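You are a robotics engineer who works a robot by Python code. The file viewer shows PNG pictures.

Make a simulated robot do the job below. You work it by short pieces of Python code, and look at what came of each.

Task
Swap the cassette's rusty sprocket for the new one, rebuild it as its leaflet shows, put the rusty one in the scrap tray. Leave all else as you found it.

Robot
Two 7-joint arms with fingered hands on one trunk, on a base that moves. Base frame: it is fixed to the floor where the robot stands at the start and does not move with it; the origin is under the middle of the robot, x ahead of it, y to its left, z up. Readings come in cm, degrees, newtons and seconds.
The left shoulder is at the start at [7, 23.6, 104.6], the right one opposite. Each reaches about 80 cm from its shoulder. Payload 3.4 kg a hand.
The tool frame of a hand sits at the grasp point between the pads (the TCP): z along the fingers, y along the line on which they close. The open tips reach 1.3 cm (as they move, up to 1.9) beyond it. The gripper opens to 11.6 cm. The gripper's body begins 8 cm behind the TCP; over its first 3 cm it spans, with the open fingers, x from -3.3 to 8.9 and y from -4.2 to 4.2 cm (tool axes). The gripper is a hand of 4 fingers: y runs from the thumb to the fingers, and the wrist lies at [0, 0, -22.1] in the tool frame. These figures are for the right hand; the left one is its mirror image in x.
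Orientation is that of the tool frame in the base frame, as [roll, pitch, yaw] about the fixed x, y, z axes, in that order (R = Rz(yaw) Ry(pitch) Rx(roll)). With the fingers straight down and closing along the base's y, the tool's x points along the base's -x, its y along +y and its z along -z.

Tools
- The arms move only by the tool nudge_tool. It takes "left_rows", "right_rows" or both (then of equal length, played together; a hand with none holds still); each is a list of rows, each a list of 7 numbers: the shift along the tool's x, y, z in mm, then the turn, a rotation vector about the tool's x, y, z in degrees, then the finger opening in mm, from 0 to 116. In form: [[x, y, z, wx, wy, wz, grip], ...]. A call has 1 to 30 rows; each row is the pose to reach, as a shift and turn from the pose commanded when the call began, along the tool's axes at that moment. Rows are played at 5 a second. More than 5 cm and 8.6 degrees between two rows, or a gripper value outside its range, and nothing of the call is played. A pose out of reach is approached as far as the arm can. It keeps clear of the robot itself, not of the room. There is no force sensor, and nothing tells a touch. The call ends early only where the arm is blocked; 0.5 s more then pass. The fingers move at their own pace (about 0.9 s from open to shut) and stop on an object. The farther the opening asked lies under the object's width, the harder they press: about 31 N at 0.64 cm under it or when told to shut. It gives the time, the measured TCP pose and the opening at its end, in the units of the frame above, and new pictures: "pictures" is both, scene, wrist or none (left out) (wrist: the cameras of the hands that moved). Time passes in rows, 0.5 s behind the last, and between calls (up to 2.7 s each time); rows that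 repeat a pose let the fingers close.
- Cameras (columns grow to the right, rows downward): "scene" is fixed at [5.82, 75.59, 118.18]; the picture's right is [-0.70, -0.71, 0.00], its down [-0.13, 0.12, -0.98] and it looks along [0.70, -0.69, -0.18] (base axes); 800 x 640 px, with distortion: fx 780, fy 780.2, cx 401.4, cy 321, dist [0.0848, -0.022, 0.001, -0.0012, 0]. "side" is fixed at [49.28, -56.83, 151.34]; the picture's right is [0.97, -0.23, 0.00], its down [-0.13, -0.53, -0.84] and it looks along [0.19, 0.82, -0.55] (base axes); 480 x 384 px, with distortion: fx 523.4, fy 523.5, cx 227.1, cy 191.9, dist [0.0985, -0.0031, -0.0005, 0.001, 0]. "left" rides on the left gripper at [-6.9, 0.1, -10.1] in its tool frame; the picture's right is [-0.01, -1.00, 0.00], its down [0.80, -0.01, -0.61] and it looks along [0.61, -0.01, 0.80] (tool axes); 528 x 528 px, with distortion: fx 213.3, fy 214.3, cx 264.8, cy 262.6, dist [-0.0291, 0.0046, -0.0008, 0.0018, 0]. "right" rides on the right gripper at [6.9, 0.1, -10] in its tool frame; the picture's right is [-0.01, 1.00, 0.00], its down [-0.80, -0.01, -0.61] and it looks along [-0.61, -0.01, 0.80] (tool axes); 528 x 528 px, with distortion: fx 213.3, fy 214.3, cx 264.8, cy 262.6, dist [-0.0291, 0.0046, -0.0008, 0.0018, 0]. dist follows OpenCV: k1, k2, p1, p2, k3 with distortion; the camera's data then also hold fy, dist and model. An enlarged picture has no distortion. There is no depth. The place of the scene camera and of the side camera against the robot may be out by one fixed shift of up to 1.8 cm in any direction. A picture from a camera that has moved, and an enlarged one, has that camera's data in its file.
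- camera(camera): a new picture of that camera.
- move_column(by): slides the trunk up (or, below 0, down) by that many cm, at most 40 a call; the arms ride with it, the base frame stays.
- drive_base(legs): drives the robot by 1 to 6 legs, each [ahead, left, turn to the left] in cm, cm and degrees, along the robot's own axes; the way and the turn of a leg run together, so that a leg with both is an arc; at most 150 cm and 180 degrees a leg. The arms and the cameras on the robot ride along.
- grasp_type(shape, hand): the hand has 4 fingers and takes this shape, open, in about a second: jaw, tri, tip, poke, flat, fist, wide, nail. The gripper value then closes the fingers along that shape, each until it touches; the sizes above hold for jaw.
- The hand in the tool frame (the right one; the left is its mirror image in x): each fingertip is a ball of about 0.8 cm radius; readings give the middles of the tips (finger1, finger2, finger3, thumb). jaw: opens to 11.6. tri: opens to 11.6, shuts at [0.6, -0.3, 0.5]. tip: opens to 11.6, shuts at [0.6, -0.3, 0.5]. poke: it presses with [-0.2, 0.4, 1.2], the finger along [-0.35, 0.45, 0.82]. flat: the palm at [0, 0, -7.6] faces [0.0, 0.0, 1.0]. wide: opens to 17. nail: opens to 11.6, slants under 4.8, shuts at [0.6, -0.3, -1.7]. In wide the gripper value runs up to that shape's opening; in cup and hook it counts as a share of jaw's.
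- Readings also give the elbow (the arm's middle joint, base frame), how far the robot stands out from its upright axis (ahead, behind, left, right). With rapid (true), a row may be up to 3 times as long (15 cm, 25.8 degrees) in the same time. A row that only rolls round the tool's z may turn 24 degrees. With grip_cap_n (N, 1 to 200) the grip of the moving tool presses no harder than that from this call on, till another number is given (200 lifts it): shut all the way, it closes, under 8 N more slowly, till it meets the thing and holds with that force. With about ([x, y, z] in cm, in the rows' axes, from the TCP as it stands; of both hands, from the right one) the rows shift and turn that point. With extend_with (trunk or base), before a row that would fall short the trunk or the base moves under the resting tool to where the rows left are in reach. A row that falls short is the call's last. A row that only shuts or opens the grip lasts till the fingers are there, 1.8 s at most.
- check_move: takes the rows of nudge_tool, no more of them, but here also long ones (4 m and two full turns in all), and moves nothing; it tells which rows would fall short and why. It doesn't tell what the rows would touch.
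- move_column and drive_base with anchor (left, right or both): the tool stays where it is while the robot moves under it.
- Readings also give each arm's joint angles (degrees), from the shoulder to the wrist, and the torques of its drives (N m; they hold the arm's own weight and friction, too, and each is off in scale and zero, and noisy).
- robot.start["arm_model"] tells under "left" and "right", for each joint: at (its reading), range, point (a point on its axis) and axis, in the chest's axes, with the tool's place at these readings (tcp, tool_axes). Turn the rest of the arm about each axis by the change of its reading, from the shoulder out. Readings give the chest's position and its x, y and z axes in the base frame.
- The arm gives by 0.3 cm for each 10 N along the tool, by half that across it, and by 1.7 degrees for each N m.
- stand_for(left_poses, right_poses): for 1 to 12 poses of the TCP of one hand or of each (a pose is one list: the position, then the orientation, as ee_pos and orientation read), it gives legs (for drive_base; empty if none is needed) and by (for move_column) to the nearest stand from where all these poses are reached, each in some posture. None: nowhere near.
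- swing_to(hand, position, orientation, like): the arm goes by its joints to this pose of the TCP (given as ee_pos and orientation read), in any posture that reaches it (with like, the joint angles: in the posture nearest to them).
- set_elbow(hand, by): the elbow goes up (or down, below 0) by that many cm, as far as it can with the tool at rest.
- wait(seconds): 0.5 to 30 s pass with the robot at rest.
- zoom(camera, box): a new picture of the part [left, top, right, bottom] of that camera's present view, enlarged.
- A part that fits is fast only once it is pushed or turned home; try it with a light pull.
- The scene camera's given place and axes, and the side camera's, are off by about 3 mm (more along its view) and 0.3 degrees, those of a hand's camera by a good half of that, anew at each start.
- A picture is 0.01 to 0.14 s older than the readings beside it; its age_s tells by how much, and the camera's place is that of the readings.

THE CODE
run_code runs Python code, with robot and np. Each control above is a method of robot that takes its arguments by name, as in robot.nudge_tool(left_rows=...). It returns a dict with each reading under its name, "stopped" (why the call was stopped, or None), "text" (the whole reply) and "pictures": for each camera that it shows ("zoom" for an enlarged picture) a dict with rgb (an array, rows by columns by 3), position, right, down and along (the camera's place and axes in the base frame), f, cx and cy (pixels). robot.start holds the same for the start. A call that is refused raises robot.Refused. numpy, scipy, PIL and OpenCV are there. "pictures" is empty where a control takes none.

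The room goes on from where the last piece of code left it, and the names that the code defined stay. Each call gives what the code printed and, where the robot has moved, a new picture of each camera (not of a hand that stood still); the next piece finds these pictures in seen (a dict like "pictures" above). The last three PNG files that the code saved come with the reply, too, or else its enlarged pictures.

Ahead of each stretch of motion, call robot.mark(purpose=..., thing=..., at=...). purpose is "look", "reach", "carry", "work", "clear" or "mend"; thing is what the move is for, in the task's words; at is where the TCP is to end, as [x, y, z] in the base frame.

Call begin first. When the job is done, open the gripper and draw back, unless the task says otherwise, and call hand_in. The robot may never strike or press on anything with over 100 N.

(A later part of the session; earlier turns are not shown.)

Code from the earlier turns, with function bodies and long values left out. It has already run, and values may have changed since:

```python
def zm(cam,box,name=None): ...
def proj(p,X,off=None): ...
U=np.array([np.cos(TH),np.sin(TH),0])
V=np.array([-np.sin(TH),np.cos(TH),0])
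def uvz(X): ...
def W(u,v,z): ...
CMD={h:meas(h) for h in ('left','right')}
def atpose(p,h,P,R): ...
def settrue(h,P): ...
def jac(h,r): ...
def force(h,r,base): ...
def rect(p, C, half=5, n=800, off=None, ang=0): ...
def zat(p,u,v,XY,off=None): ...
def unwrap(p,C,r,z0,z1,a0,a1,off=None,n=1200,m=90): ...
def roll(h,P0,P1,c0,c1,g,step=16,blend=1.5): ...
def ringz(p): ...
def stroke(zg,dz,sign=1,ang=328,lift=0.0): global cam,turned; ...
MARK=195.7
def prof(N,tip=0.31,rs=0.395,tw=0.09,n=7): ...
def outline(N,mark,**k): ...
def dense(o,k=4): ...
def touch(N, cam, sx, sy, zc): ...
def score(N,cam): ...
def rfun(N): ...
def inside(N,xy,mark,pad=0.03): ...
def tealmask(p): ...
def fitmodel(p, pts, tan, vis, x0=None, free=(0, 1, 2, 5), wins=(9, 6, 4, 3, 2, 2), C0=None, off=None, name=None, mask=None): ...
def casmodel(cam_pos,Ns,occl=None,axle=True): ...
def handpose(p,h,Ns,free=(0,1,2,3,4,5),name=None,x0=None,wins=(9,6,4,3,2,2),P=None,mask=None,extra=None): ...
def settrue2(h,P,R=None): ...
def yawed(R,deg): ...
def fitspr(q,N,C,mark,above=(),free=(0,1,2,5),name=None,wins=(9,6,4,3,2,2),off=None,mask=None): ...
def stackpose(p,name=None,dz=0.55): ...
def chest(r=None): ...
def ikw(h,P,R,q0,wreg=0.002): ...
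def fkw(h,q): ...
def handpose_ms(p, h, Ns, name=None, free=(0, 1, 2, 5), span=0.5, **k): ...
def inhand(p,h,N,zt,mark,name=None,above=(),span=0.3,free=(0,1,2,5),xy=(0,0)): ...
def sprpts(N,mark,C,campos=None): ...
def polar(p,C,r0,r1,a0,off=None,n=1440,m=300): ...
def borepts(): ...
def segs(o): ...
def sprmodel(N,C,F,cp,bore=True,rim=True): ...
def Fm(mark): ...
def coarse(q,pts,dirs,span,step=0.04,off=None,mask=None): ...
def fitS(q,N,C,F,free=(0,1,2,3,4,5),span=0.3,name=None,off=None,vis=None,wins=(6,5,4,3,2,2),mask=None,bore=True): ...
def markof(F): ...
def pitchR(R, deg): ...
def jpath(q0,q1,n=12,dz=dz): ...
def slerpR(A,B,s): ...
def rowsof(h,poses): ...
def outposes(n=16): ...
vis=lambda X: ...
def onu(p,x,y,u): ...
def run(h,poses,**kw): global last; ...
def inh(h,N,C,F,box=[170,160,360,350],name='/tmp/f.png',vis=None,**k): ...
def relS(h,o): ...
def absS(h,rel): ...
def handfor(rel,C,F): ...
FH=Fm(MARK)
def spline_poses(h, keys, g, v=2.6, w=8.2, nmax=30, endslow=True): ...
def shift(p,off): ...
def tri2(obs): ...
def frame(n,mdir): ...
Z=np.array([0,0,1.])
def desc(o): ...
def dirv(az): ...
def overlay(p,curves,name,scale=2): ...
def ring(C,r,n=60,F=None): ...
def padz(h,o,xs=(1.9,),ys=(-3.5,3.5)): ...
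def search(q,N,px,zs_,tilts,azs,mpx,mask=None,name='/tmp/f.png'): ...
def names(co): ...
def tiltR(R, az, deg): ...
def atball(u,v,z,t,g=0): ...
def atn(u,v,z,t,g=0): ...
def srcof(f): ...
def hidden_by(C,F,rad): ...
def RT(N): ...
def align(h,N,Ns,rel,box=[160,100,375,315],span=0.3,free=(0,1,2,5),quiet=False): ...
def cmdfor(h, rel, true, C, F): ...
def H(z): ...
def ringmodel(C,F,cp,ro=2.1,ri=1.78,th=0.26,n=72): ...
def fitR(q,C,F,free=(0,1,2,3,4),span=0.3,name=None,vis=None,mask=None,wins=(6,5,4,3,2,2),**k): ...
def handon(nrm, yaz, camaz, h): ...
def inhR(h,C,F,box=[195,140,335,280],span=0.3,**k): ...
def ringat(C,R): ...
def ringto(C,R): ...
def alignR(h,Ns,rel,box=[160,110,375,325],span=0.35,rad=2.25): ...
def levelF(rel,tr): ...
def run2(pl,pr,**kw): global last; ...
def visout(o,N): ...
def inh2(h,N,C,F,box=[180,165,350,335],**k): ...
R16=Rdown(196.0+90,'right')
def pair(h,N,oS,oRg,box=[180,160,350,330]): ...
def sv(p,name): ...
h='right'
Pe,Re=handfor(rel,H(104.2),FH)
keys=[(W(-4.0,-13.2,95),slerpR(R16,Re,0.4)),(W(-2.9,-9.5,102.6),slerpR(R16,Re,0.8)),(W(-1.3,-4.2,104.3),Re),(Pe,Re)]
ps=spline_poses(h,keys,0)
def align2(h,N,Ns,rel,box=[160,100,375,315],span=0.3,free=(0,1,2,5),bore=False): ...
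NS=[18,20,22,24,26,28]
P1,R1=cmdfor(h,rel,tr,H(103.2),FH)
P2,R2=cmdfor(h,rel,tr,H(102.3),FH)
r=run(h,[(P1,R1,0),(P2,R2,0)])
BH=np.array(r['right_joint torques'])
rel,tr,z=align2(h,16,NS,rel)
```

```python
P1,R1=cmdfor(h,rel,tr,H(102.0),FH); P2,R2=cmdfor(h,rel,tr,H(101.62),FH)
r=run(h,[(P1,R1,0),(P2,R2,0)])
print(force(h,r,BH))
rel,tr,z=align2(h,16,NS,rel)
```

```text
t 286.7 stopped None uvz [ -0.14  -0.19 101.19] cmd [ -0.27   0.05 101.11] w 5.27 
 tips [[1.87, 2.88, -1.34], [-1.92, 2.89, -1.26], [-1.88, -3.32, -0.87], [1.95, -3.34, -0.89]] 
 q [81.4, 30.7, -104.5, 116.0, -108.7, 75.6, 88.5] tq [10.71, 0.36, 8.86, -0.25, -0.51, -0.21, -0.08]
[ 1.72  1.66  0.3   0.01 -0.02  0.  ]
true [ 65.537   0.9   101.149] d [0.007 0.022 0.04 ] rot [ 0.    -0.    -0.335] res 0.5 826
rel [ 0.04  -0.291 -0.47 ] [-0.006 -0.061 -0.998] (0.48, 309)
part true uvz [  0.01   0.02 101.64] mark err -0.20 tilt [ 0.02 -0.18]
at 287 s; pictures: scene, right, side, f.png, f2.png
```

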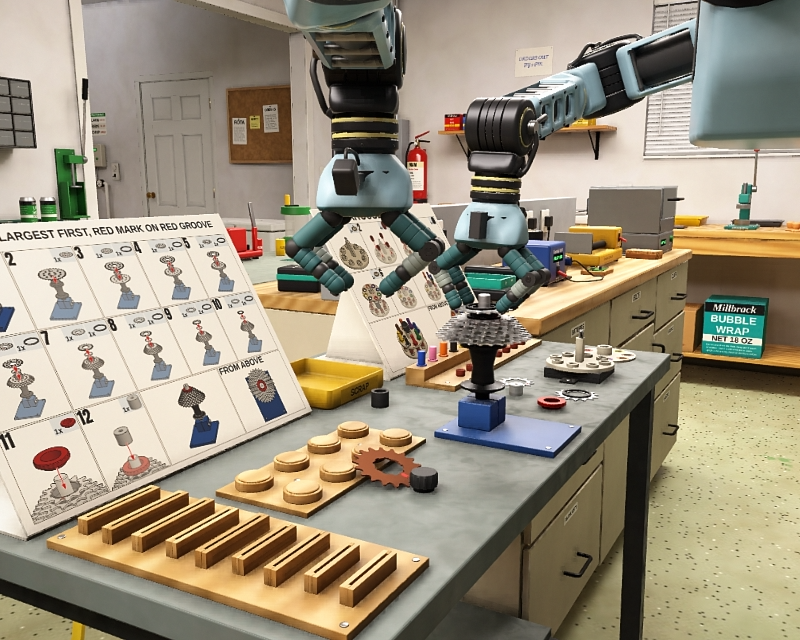

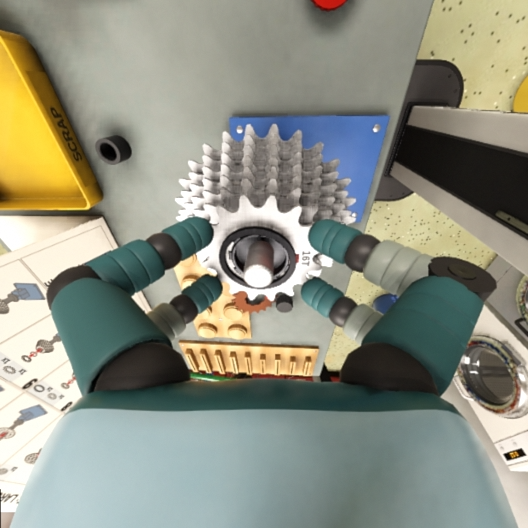

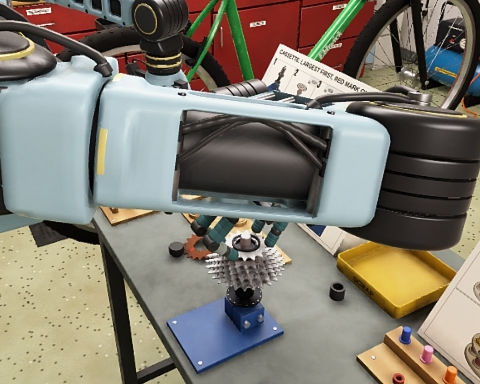

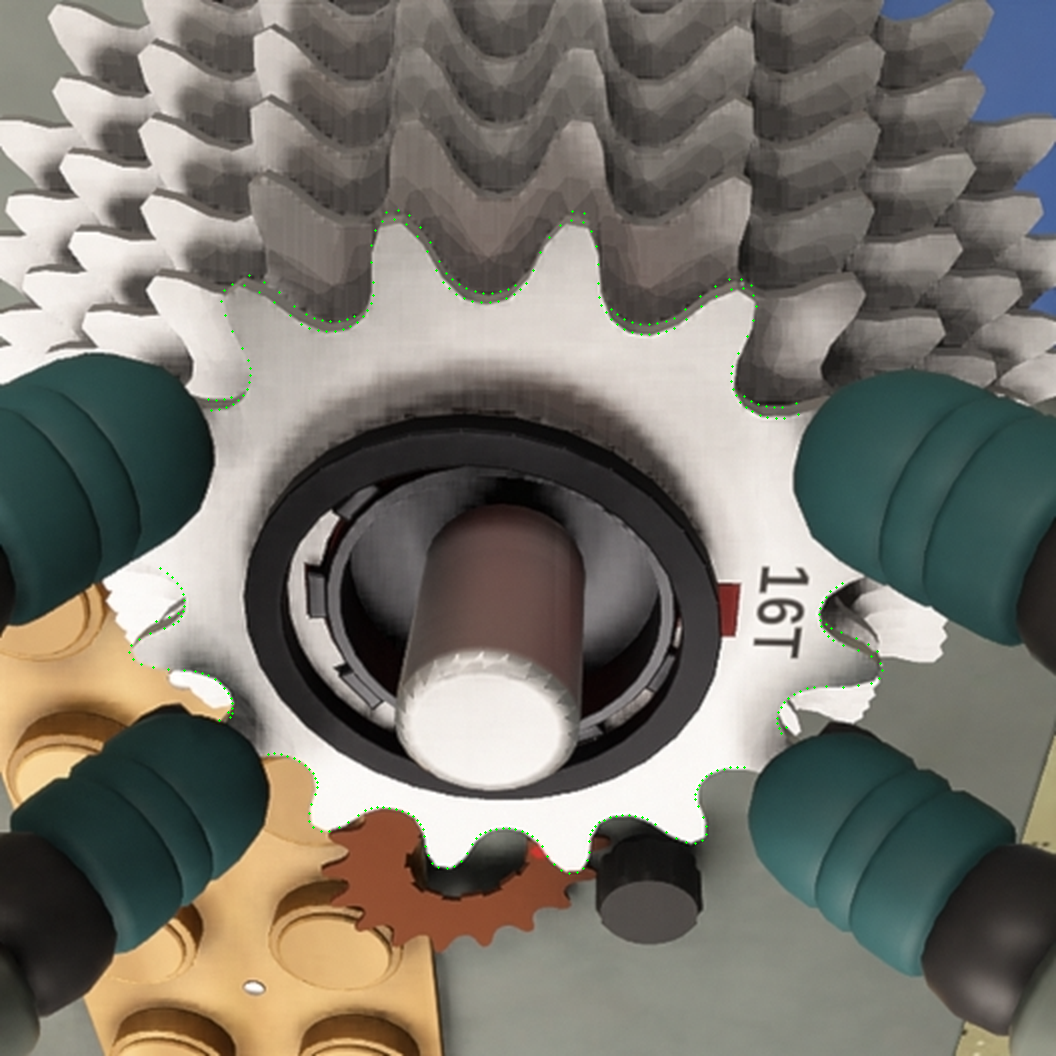

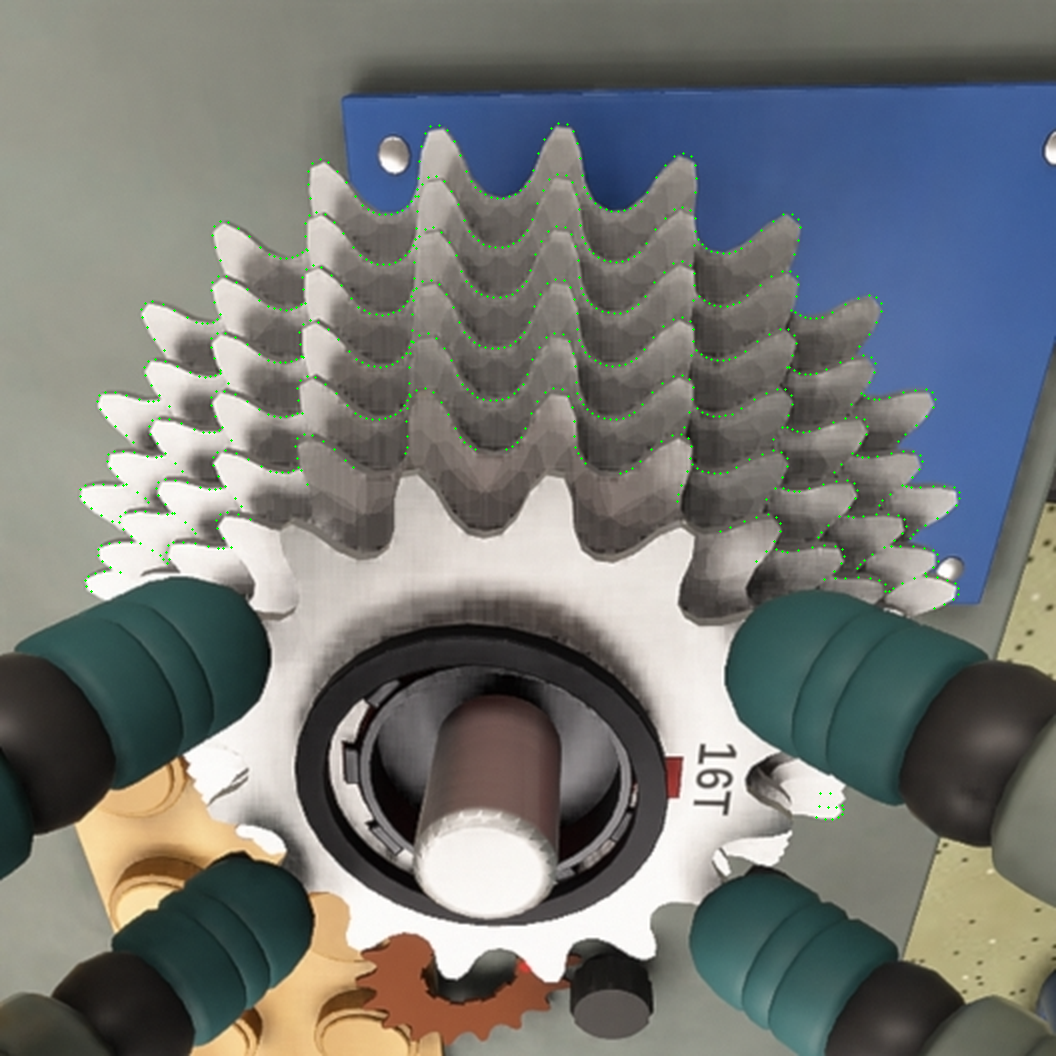

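```python
P1,R1=cmdfor(h,rel,tr,H(101.15),tr[1]@rel[1]); P2,R2=cmdfor(h,rel,tr,H(100.75),tr[1]@rel[1])
r=run(h,[(P1,R1,0),(P2,R2,0)])
print(force(h,r,BH))
rel,tr,z=align2(h,16,NS,rel)
p=zm('scene',[440,280,530,350],'/tmp/a.png')
```

```text
t 287.4 stopped None uvz [ -0.21  -0.1  100.47] cmd [ -0.27   0.03 100.22] w 5.27 
 tips [[1.86, 2.83, -1.38], [-1.92, 2.89, -1.26], [-1.88, -3.32, -0.87], [1.95, -3.34, -0.89]] 
 q [80.6, 30.4, -105.1, 115.4, -109.8, 75.0, 88.6] tq [8.75, -0.97, 7.63, 0.33, -0.06, -0.47, -0.07]
[-0.74  2.76 -3.8  -0.05 -0.07 -0.  ]
true [ 65.529   0.893 100.439] d [0.    0.04  0.216] rot [-0.    -0.    -0.222] res 0.5 834
rel [ 0.052 -0.29  -0.489] [-0.01  -0.061 -0.998] (0.47, 270)
part true uvz [ -0.     0.01 100.94] mark err -0.12 tilt [0.01 0.04]
at 287 s; pictures: scene, right, side, f.png, f2.png, a.png
```

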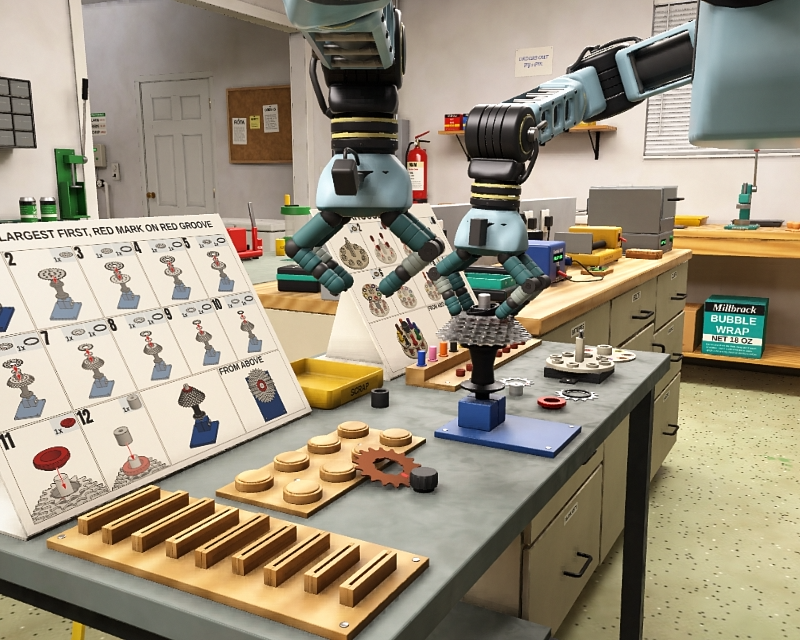

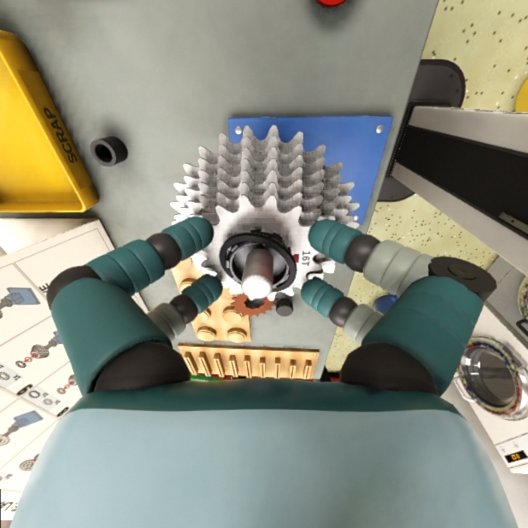

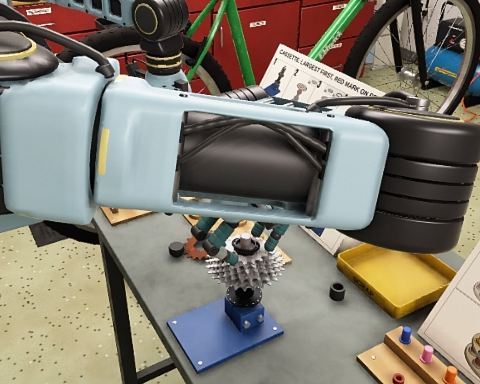

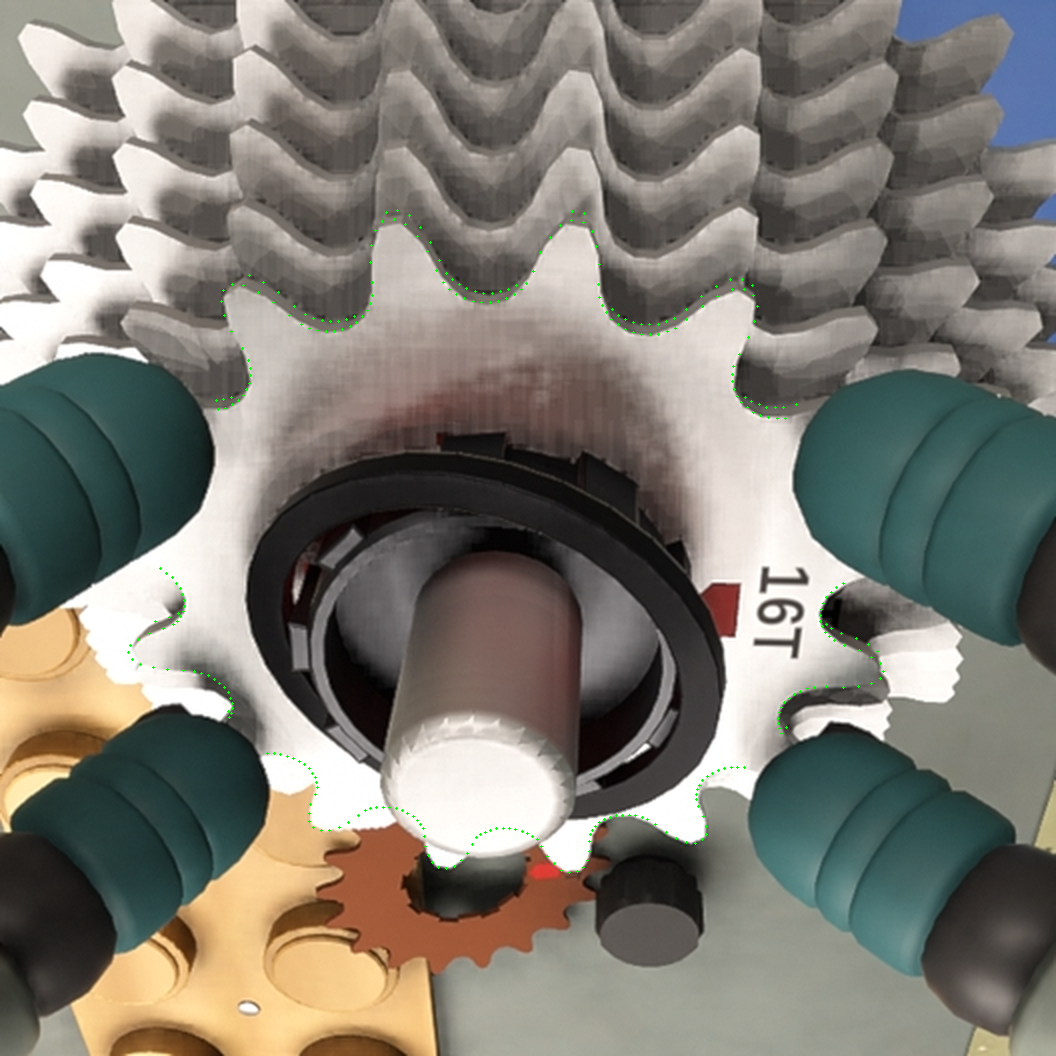

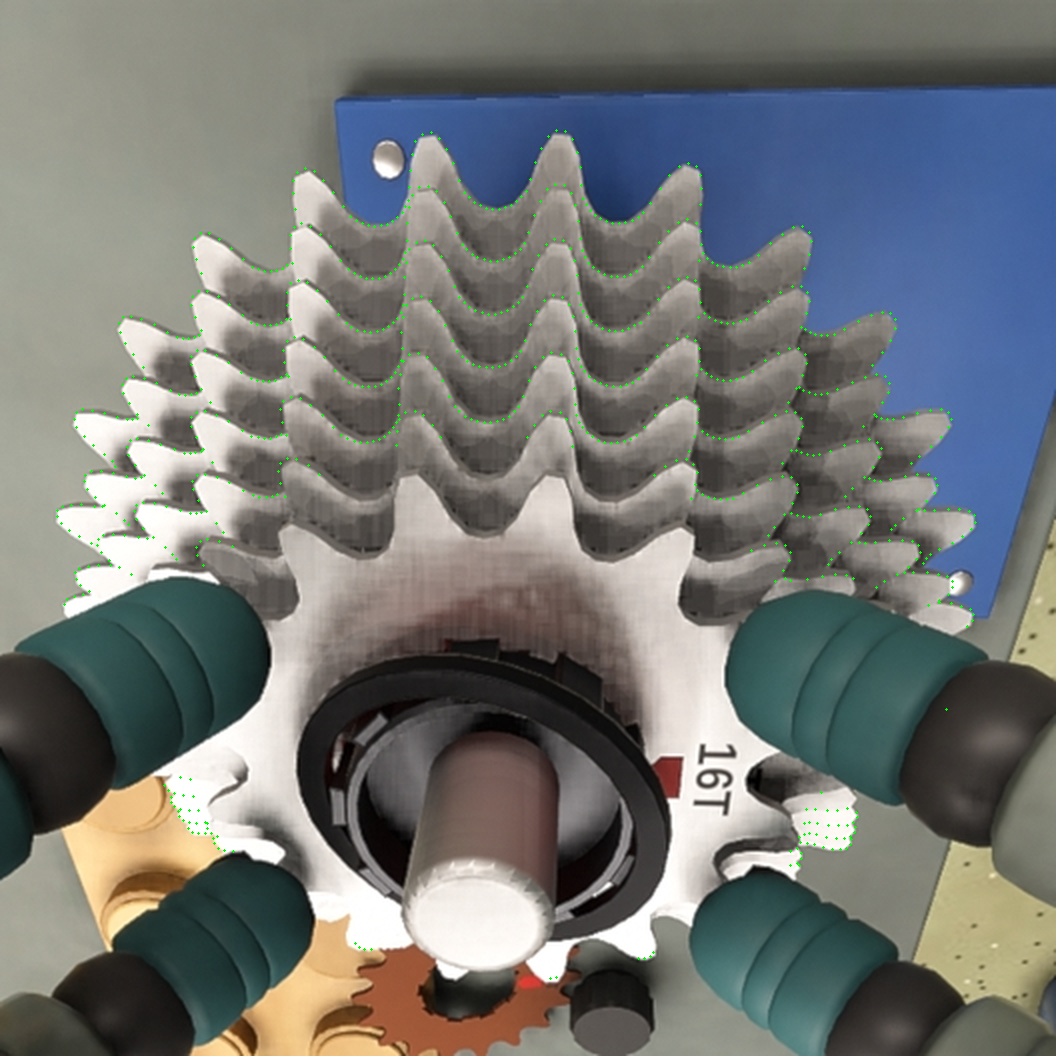

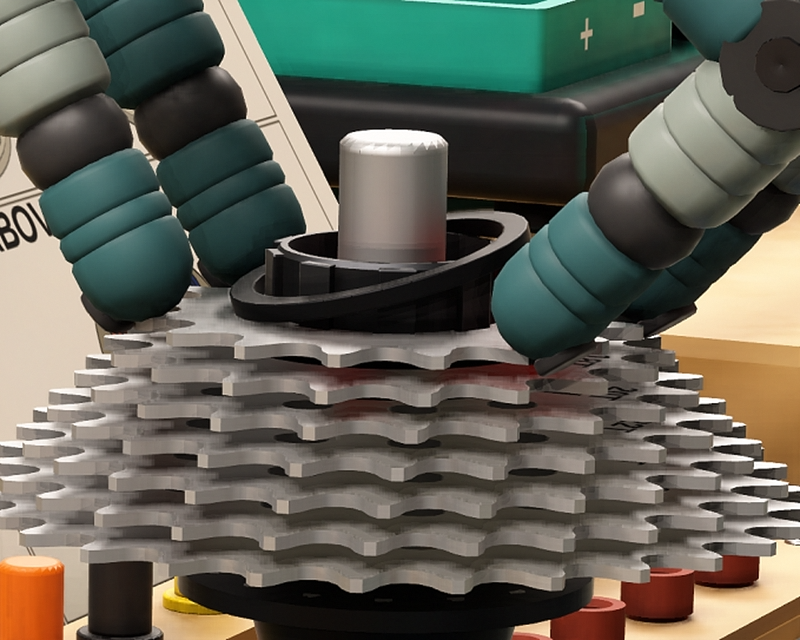

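```python
z2=robot.zoom(camera=h,box=[205,205,315,315])['pictures']['zoom']; q2=atpose(z2,h,*tr)
best_=[]
for az in (0,15,30,45):
    n=np.cos(np.radians(13.5))*Z+np.sin(np.radians(13.5))*dirv(az)
    C=H(101.68)+0.12*dirv(az)
    hid=lambda pts: np.linalg.norm(proj(q2,pts)-proj(q2,H(103.35)[None])[0],axis=1)>165
    o=fitR(q2,C,frame(n,U),span=0.1,name='/tmp/f.png',ri=1.76,vis=hid); desc(o)
oB=o
print(CMD[h][1]); print(np.round(uvz(CMD[h][0]),2))
```

```text
C [  0.09   0.02 101.72] tilt 11.8 down az(uv) 25 mark az(base) 14.4 (0.28, 70)
C [  0.14   0.1  101.71] tilt 13.7 down az(uv) 9 mark az(base) 15.0 (0.44, 54)
C [  0.12   0.12 101.71] tilt 14.8 down az(uv) 37 mark az(base) 13.6 (0.27, 106)
C [  0.12   0.11 101.71] tilt 14.9 down az(uv) 37 mark az(base) 14.0 (0.31, 108)
[[ 0.265 -0.963  0.056]
 [-0.964 -0.264  0.025]
 [-0.009 -0.06  -0.998]]
[ -0.27   0.03 100.22]
at 287 s; pictures: f.png
```

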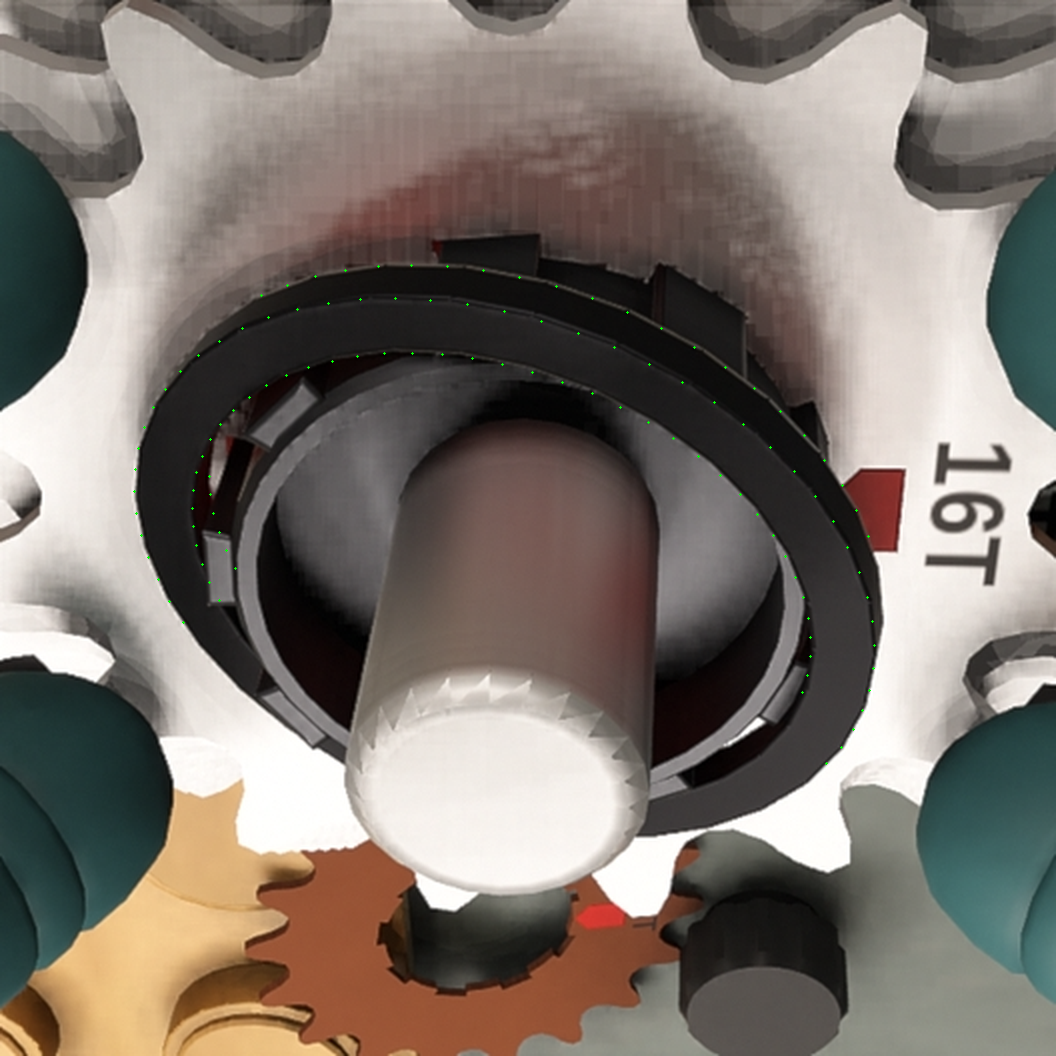

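```python
nB=oB[1][:,2]; RB=handon(nB,217,307,h)
P0,R0=CMD[h]
Ppre=oB[0]+nB*0.1
robot.mark(purpose='reach',thing='spacer on the 16T',at=list(oB[0]-1.1*nB))
ps=[(P0+0.12*U+[0,0,0.3],R0,60),(P0+0.25*U+[0,0,0.7],R0,60),(P0+0.25*U+[0,0,1.4],R0,60)]
Pa=ps[-1][0]
for i in range(1,7):
    s=i/6; ps.append((Pa+(Ppre-Pa)*s+[0,0,0.4*np.sin(np.pi*s)],slerpR(R0,RB,s),31))
print(robot.check_move(right_rows=rowsof(h,ps))['text'][:300])
r=run(h,ps)
BH2=np.array(r['right_joint torques'])
z2=robot.zoom(camera=h,box=[200,175,330,305])['pictures']['zoom']; q2=atpose(z2,h,*CMD[h])
hid=lambda pts: np.linalg.norm(proj(q2,pts)-proj(q2,H(103.35)[None])[0],axis=1)>130
o=fitR(q2,oB[0],oB[1],span=0.25,name='/tmp/f.png',ri=1.76,vis=hid); desc(o); print(relS(h,o))
p=zm('scene',[440,280,530,350],'/tmp/a.png')
```

```text
every row is in reach
right fingertips at the last pose, as now bent (base frame): [[66.1, -2.0, 103.9], [63.0, 0.2, 103.9], [66.6, 4.9, 101.9], [69.6, 2.6, 101.9]]
t 289.8 stopped None uvz [  0.37   0.19 101.92] cmd [  0.14   0.12 101.81] w 2.99 
 tips [[1.87, 2.29, -1.69], [-1.85, 2.29, -1.74], [-1.96, -2.16, -1.75], [1.94, -2.27, -1.83]] 
 q [82.0, 20.2, -102.6, 97.2, -89.5, 86.8, 39.7] tq [11.33, 0.44, 8.26, -0.22, 0.18, 0.25, -0.05]
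C [ -0.03   0.03 101.6 ] tilt 13.3 down az(uv) 61 mark az(base) 13.6 (0.36, 86)
(array([-0.028,  0.132,  0.257]), array([[ 0.625, -0.775, -0.094],
       [-0.775, -0.63 ,  0.047],
       [-0.096,  0.043, -0.994]]))
at 290 s; pictures: scene, right, side, f.png, a.png
```

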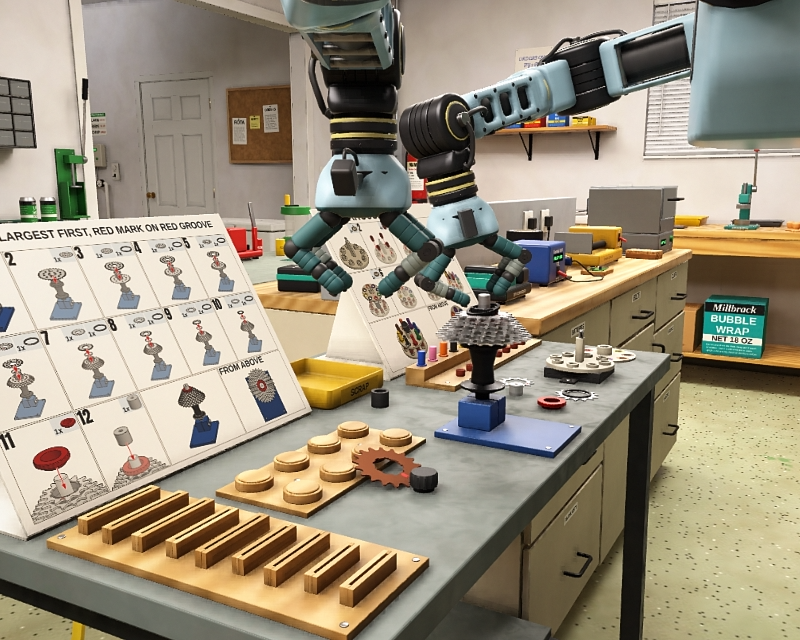

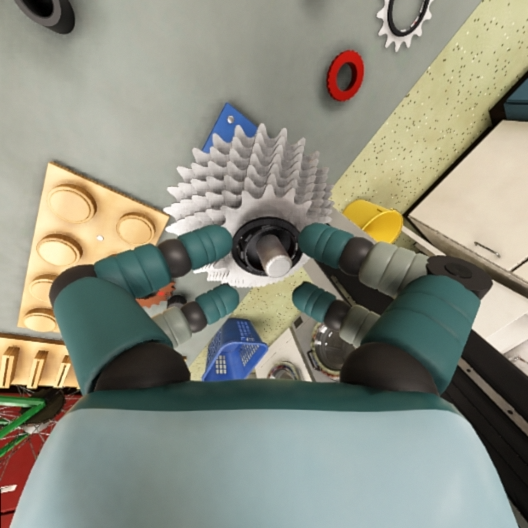

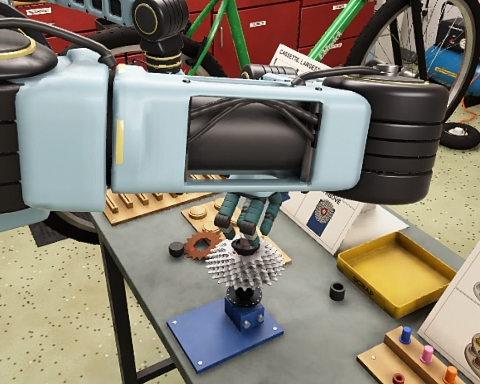

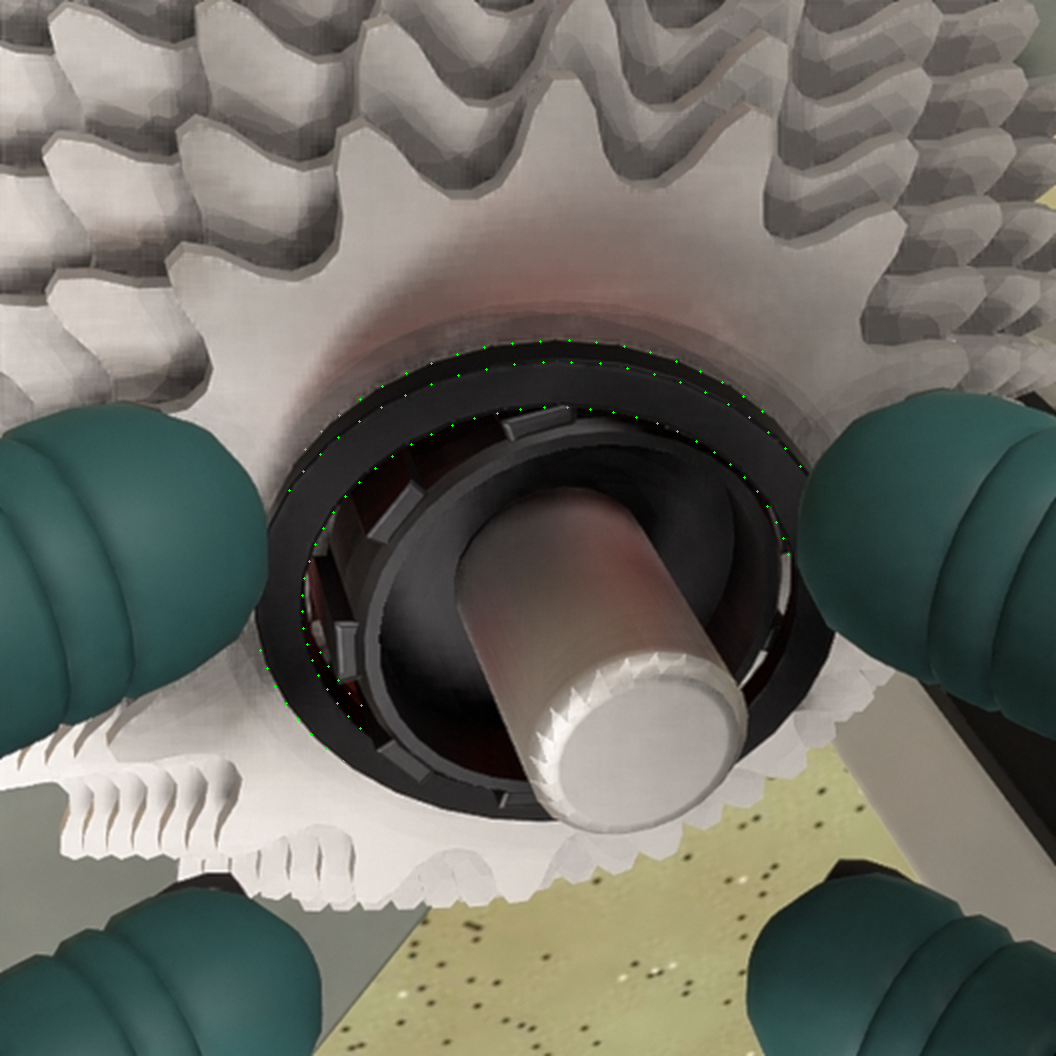

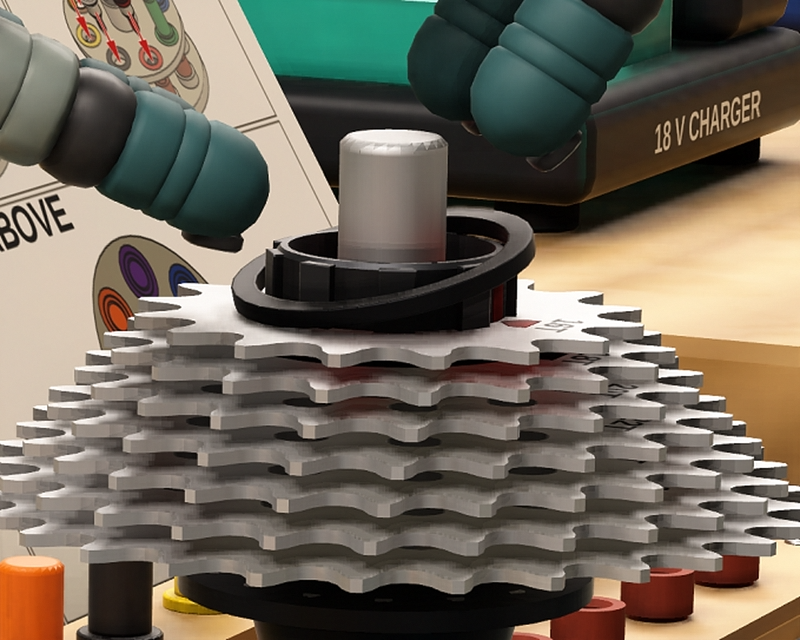

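```python
NS=[16,18,20,22,24,26,28]
z=robot.zoom(camera=h,box=[155,105,365,315])['pictures']['zoom']
Pt,Rt=handpose_ms(z,h,NS,name='/tmp/f2.png',span=0.3,free=(0,1,2,3,4,5),mask=tealmask(z))
q2=atpose(z2,h,Pt,Rt)
hid=lambda pts: np.linalg.norm(proj(q2,pts)-proj(q2,H(103.35)[None])[0],axis=1)>118
for az in (40,50,60):
    n=np.cos(np.radians(14))*Z+np.sin(np.radians(14))*dirv(az)
    o=fitR(q2,H(101.7)+0.15*dirv(az),frame(n,U),span=0.06,name='/tmp/f.png',ri=1.76,vis=hid); desc(o)
print(np.round(uvz(Pt),2),np.round(uvz(CMD[h][0]),2))
```

```text
true [ 65.996   1.166 101.848] d [0.092 0.108 0.037] rot [0.149 0.792 0.028] res 0.49 1324
C [  0.06   0.13 101.59] tilt 12.9 down az(uv) 57 mark az(base) 13.5 (0.35, 92)
C [  0.07   0.12 101.6 ] tilt 13.0 down az(uv) 57 mark az(base) 13.8 (0.37, 92)
C [  0.06   0.13 101.58] tilt 12.8 down az(uv) 56 mark az(base) 14.2 (0.28, 93)
[  0.26   0.2  101.85] [  0.14   0.12 101.81]
at 290 s; pictures: f2.png, f.png
```

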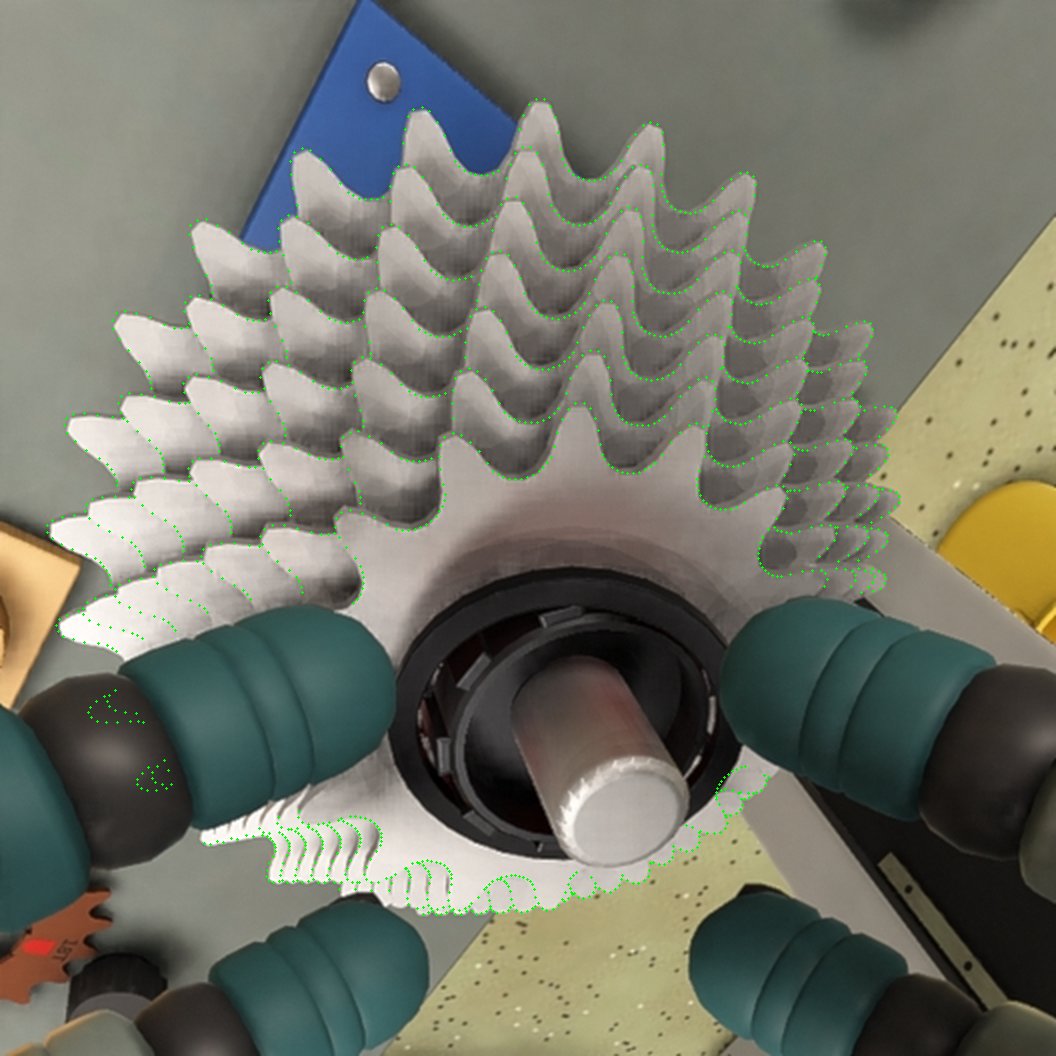

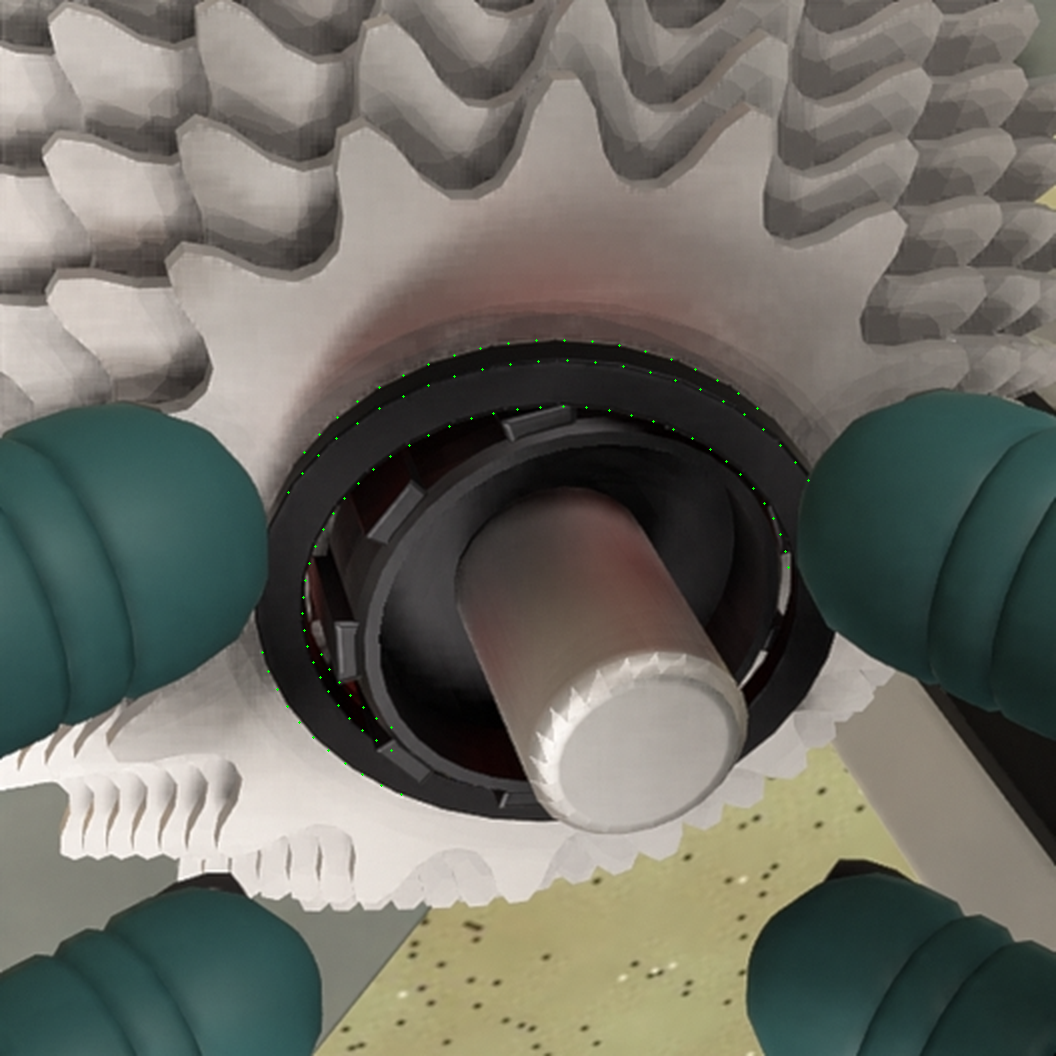

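```python
nB=np.cos(np.radians(12.5))*Z+np.sin(np.radians(12.5))*dirv(55); RB=handon(nB,233,323,h)
CB=W(0.07,0.12,101.63); offB=-(0.09*U+0.06*V+0.03*Z)
Pg=CB-1.05*nB+offB
P0,R0=CMD[h]
ps=[(P0+(Pg-P0)*0.3,slerpR(R0,RB,0.45),29),(P0+(Pg-P0)*0.65,slerpR(R0,RB,0.9),28),(Pg,RB,28),(Pg,RB,13)]
r=run(h,ps,grip_cap_n=6); print(force(h,r,BH2))
z2=robot.zoom(camera=h,box=[195,185,335,325])['pictures']['zoom']; q2=atpose(z2,h,*CMD[h])
hid=lambda pts: np.linalg.norm(proj(q2,pts)-proj(q2,H(103.35)[None])[0],axis=1)>118
o=fitR(q2,CB+offB,frame(nB,U),span=0.2,name='/tmp/f.png',ri=1.76,vis=hid); desc(o); rel=relS(h,o); print(rel)
p=zm('scene',[440,280,530,350],'/tmp/a.png')
```

```text
t 291.7 stopped None uvz [  0.05  -0.18 100.77] cmd [ -0.15  -0.13 100.57] w 1.98 
 tips [[1.91, 1.76, -1.75], [-1.88, 1.78, -1.68], [-1.87, -1.81, -1.84], [1.9, -1.78, -1.77]] 
 q [82.3, 20.2, -105.1, 101.2, -95.2, 84.9, 28.7] tq [10.74, -0.78, 8.52, -0.33, 0.02, 0.13, -0.09]
[-0.15  1.17 -1.02 -0.1  -0.1   0.08]
C [ -0.03  -0.   101.53] tilt 11.4 down az(uv) 66 mark az(base) 14.2 (0.26, 56)
(array([ 0.031,  0.037, -0.966]), array([[ 0.81 , -0.585, -0.036],
       [-0.585, -0.811,  0.024],
       [-0.043,  0.002, -0.999]]))
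at 292 s; pictures: scene, right, side, f.png, a.png
```

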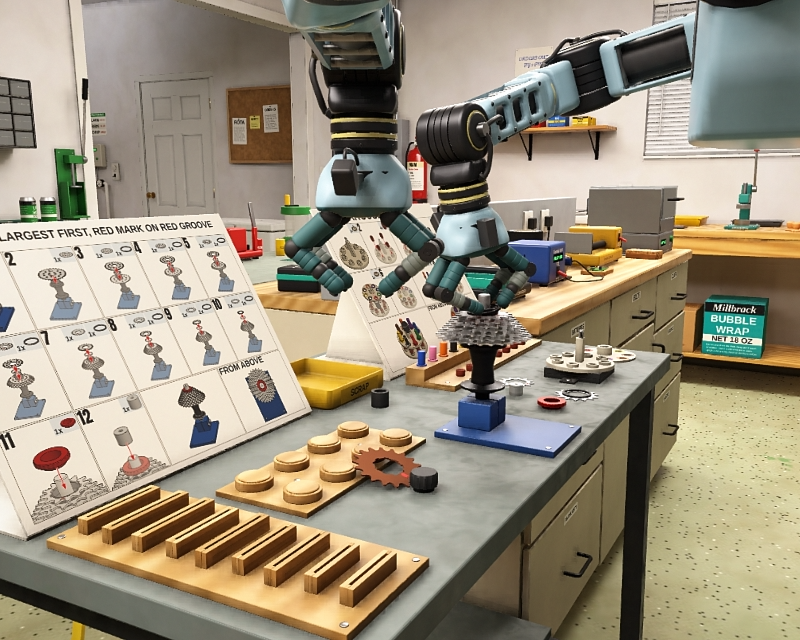

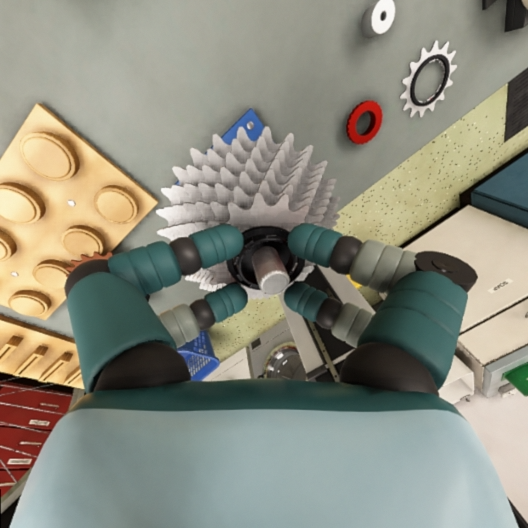

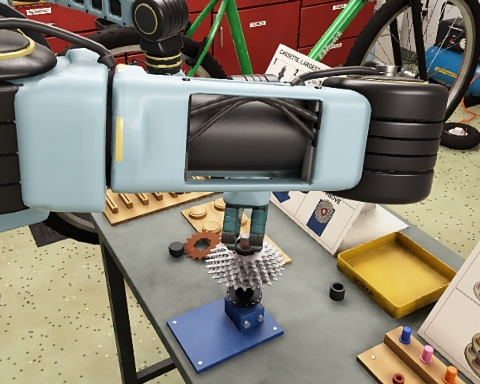

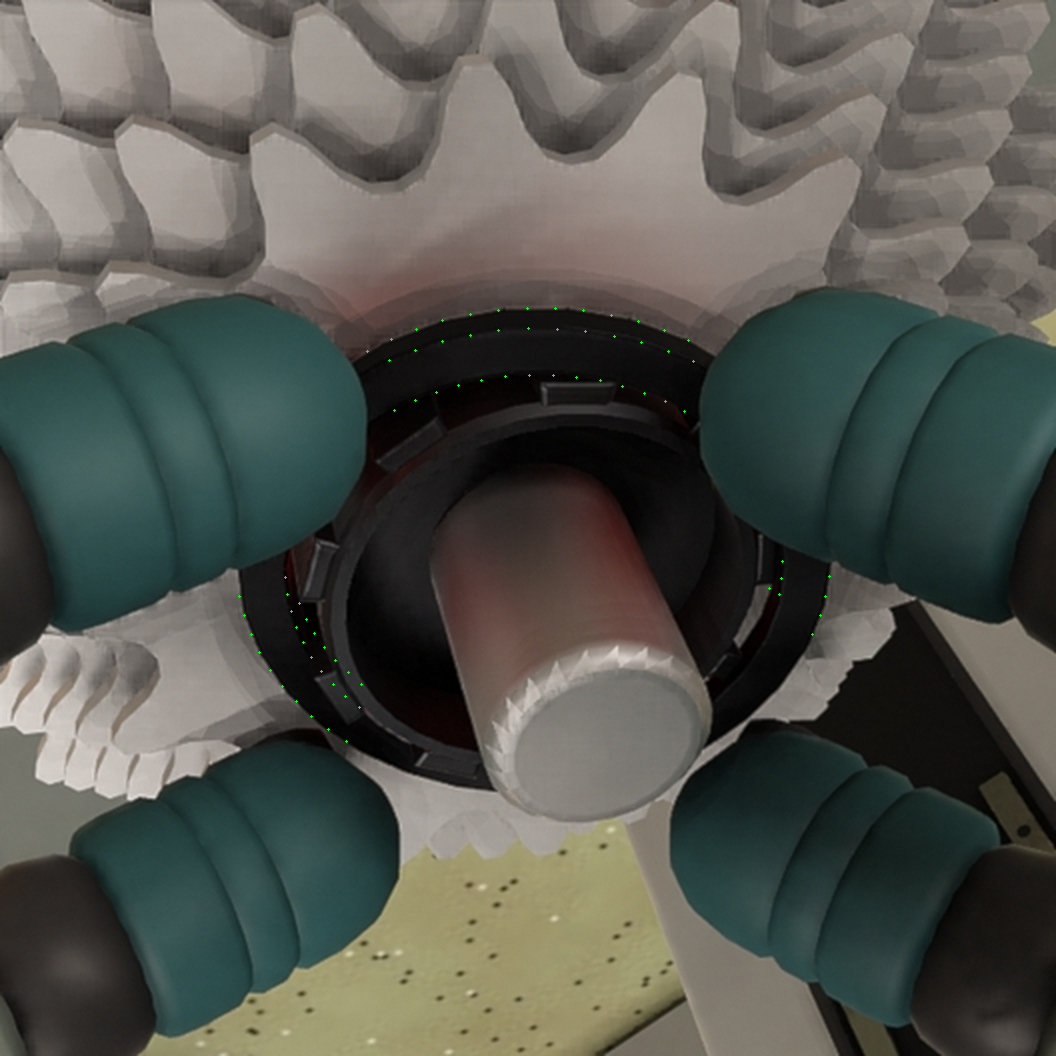

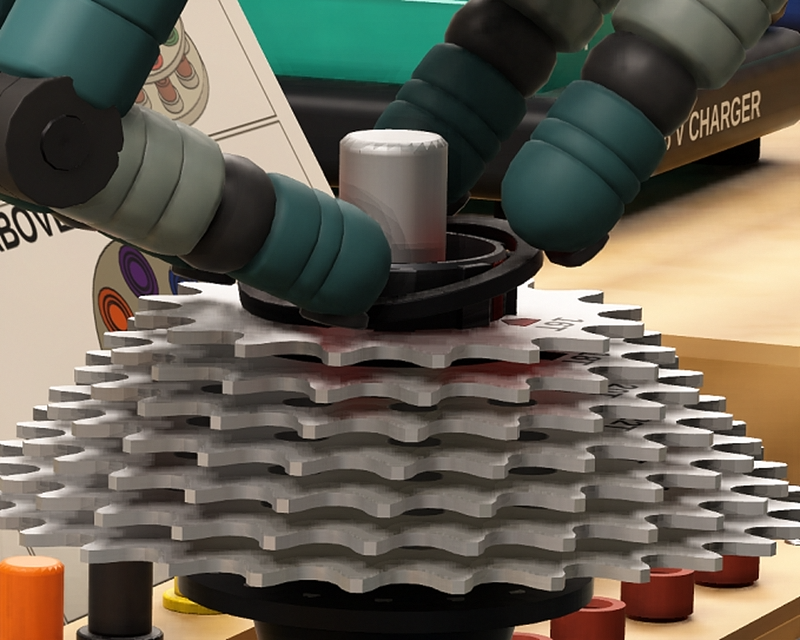

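```python
robot.mark(purpose='carry',thing='spacer onto the 16T',at=list(H(100.2)))
rel=(np.array([0.03,0.03,-0.97]),frame(np.array([-0.02,0,-1.0]),rel[1][:,0]))
Fl=frame(Z,(CMD[h][1]@rel[1])[:,0])
Pl,Rl=handfor(rel,H(102.2)+offB*0.6,Fl)
P0,R0=CMD[h]
r=run(h,[(P0+(Pl-P0)*0.5,slerpR(R0,Rl,0.5),13),(Pl,Rl,13)])
BH2=np.array(r['right_joint torques'])
rel,tr,z=alignR(h,NS,rel,box=[155,105,375,325])
p=zm('scene',[440,280,530,350],'/tmp/a.png')
```

```text
t 292.7 stopped None uvz [  0.2   -0.06 101.4 ] cmd [ -0.08   0.02 101.21] w 2.02 
 tips [[1.87, 1.82, -1.85], [-1.88, 1.78, -1.68], [-1.87, -1.81, -1.84], [1.9, -1.78, -1.77]] 
 q [82.2, 30.1, -104.1, 112.5, -102.7, 75.3, 31.3] tq [9.61, 0.4, 8.48, 0.43, 0.04, 0.02, -0.14]
true [ 65.826   0.911 101.298] d [0.103 0.014 0.085] rot [ 0.    -0.     0.043] res 0.49 1149
rel [ 0.036  0.001 -1.   ] [-0.019  0.007 -1.   ] (0.28, 124)
ring true uvz [  0.07  -0.03 102.3 ] tilt [-0.19 -0.39]
at 293 s; pictures: scene, right, side, f.png, f2.png, a.png
```

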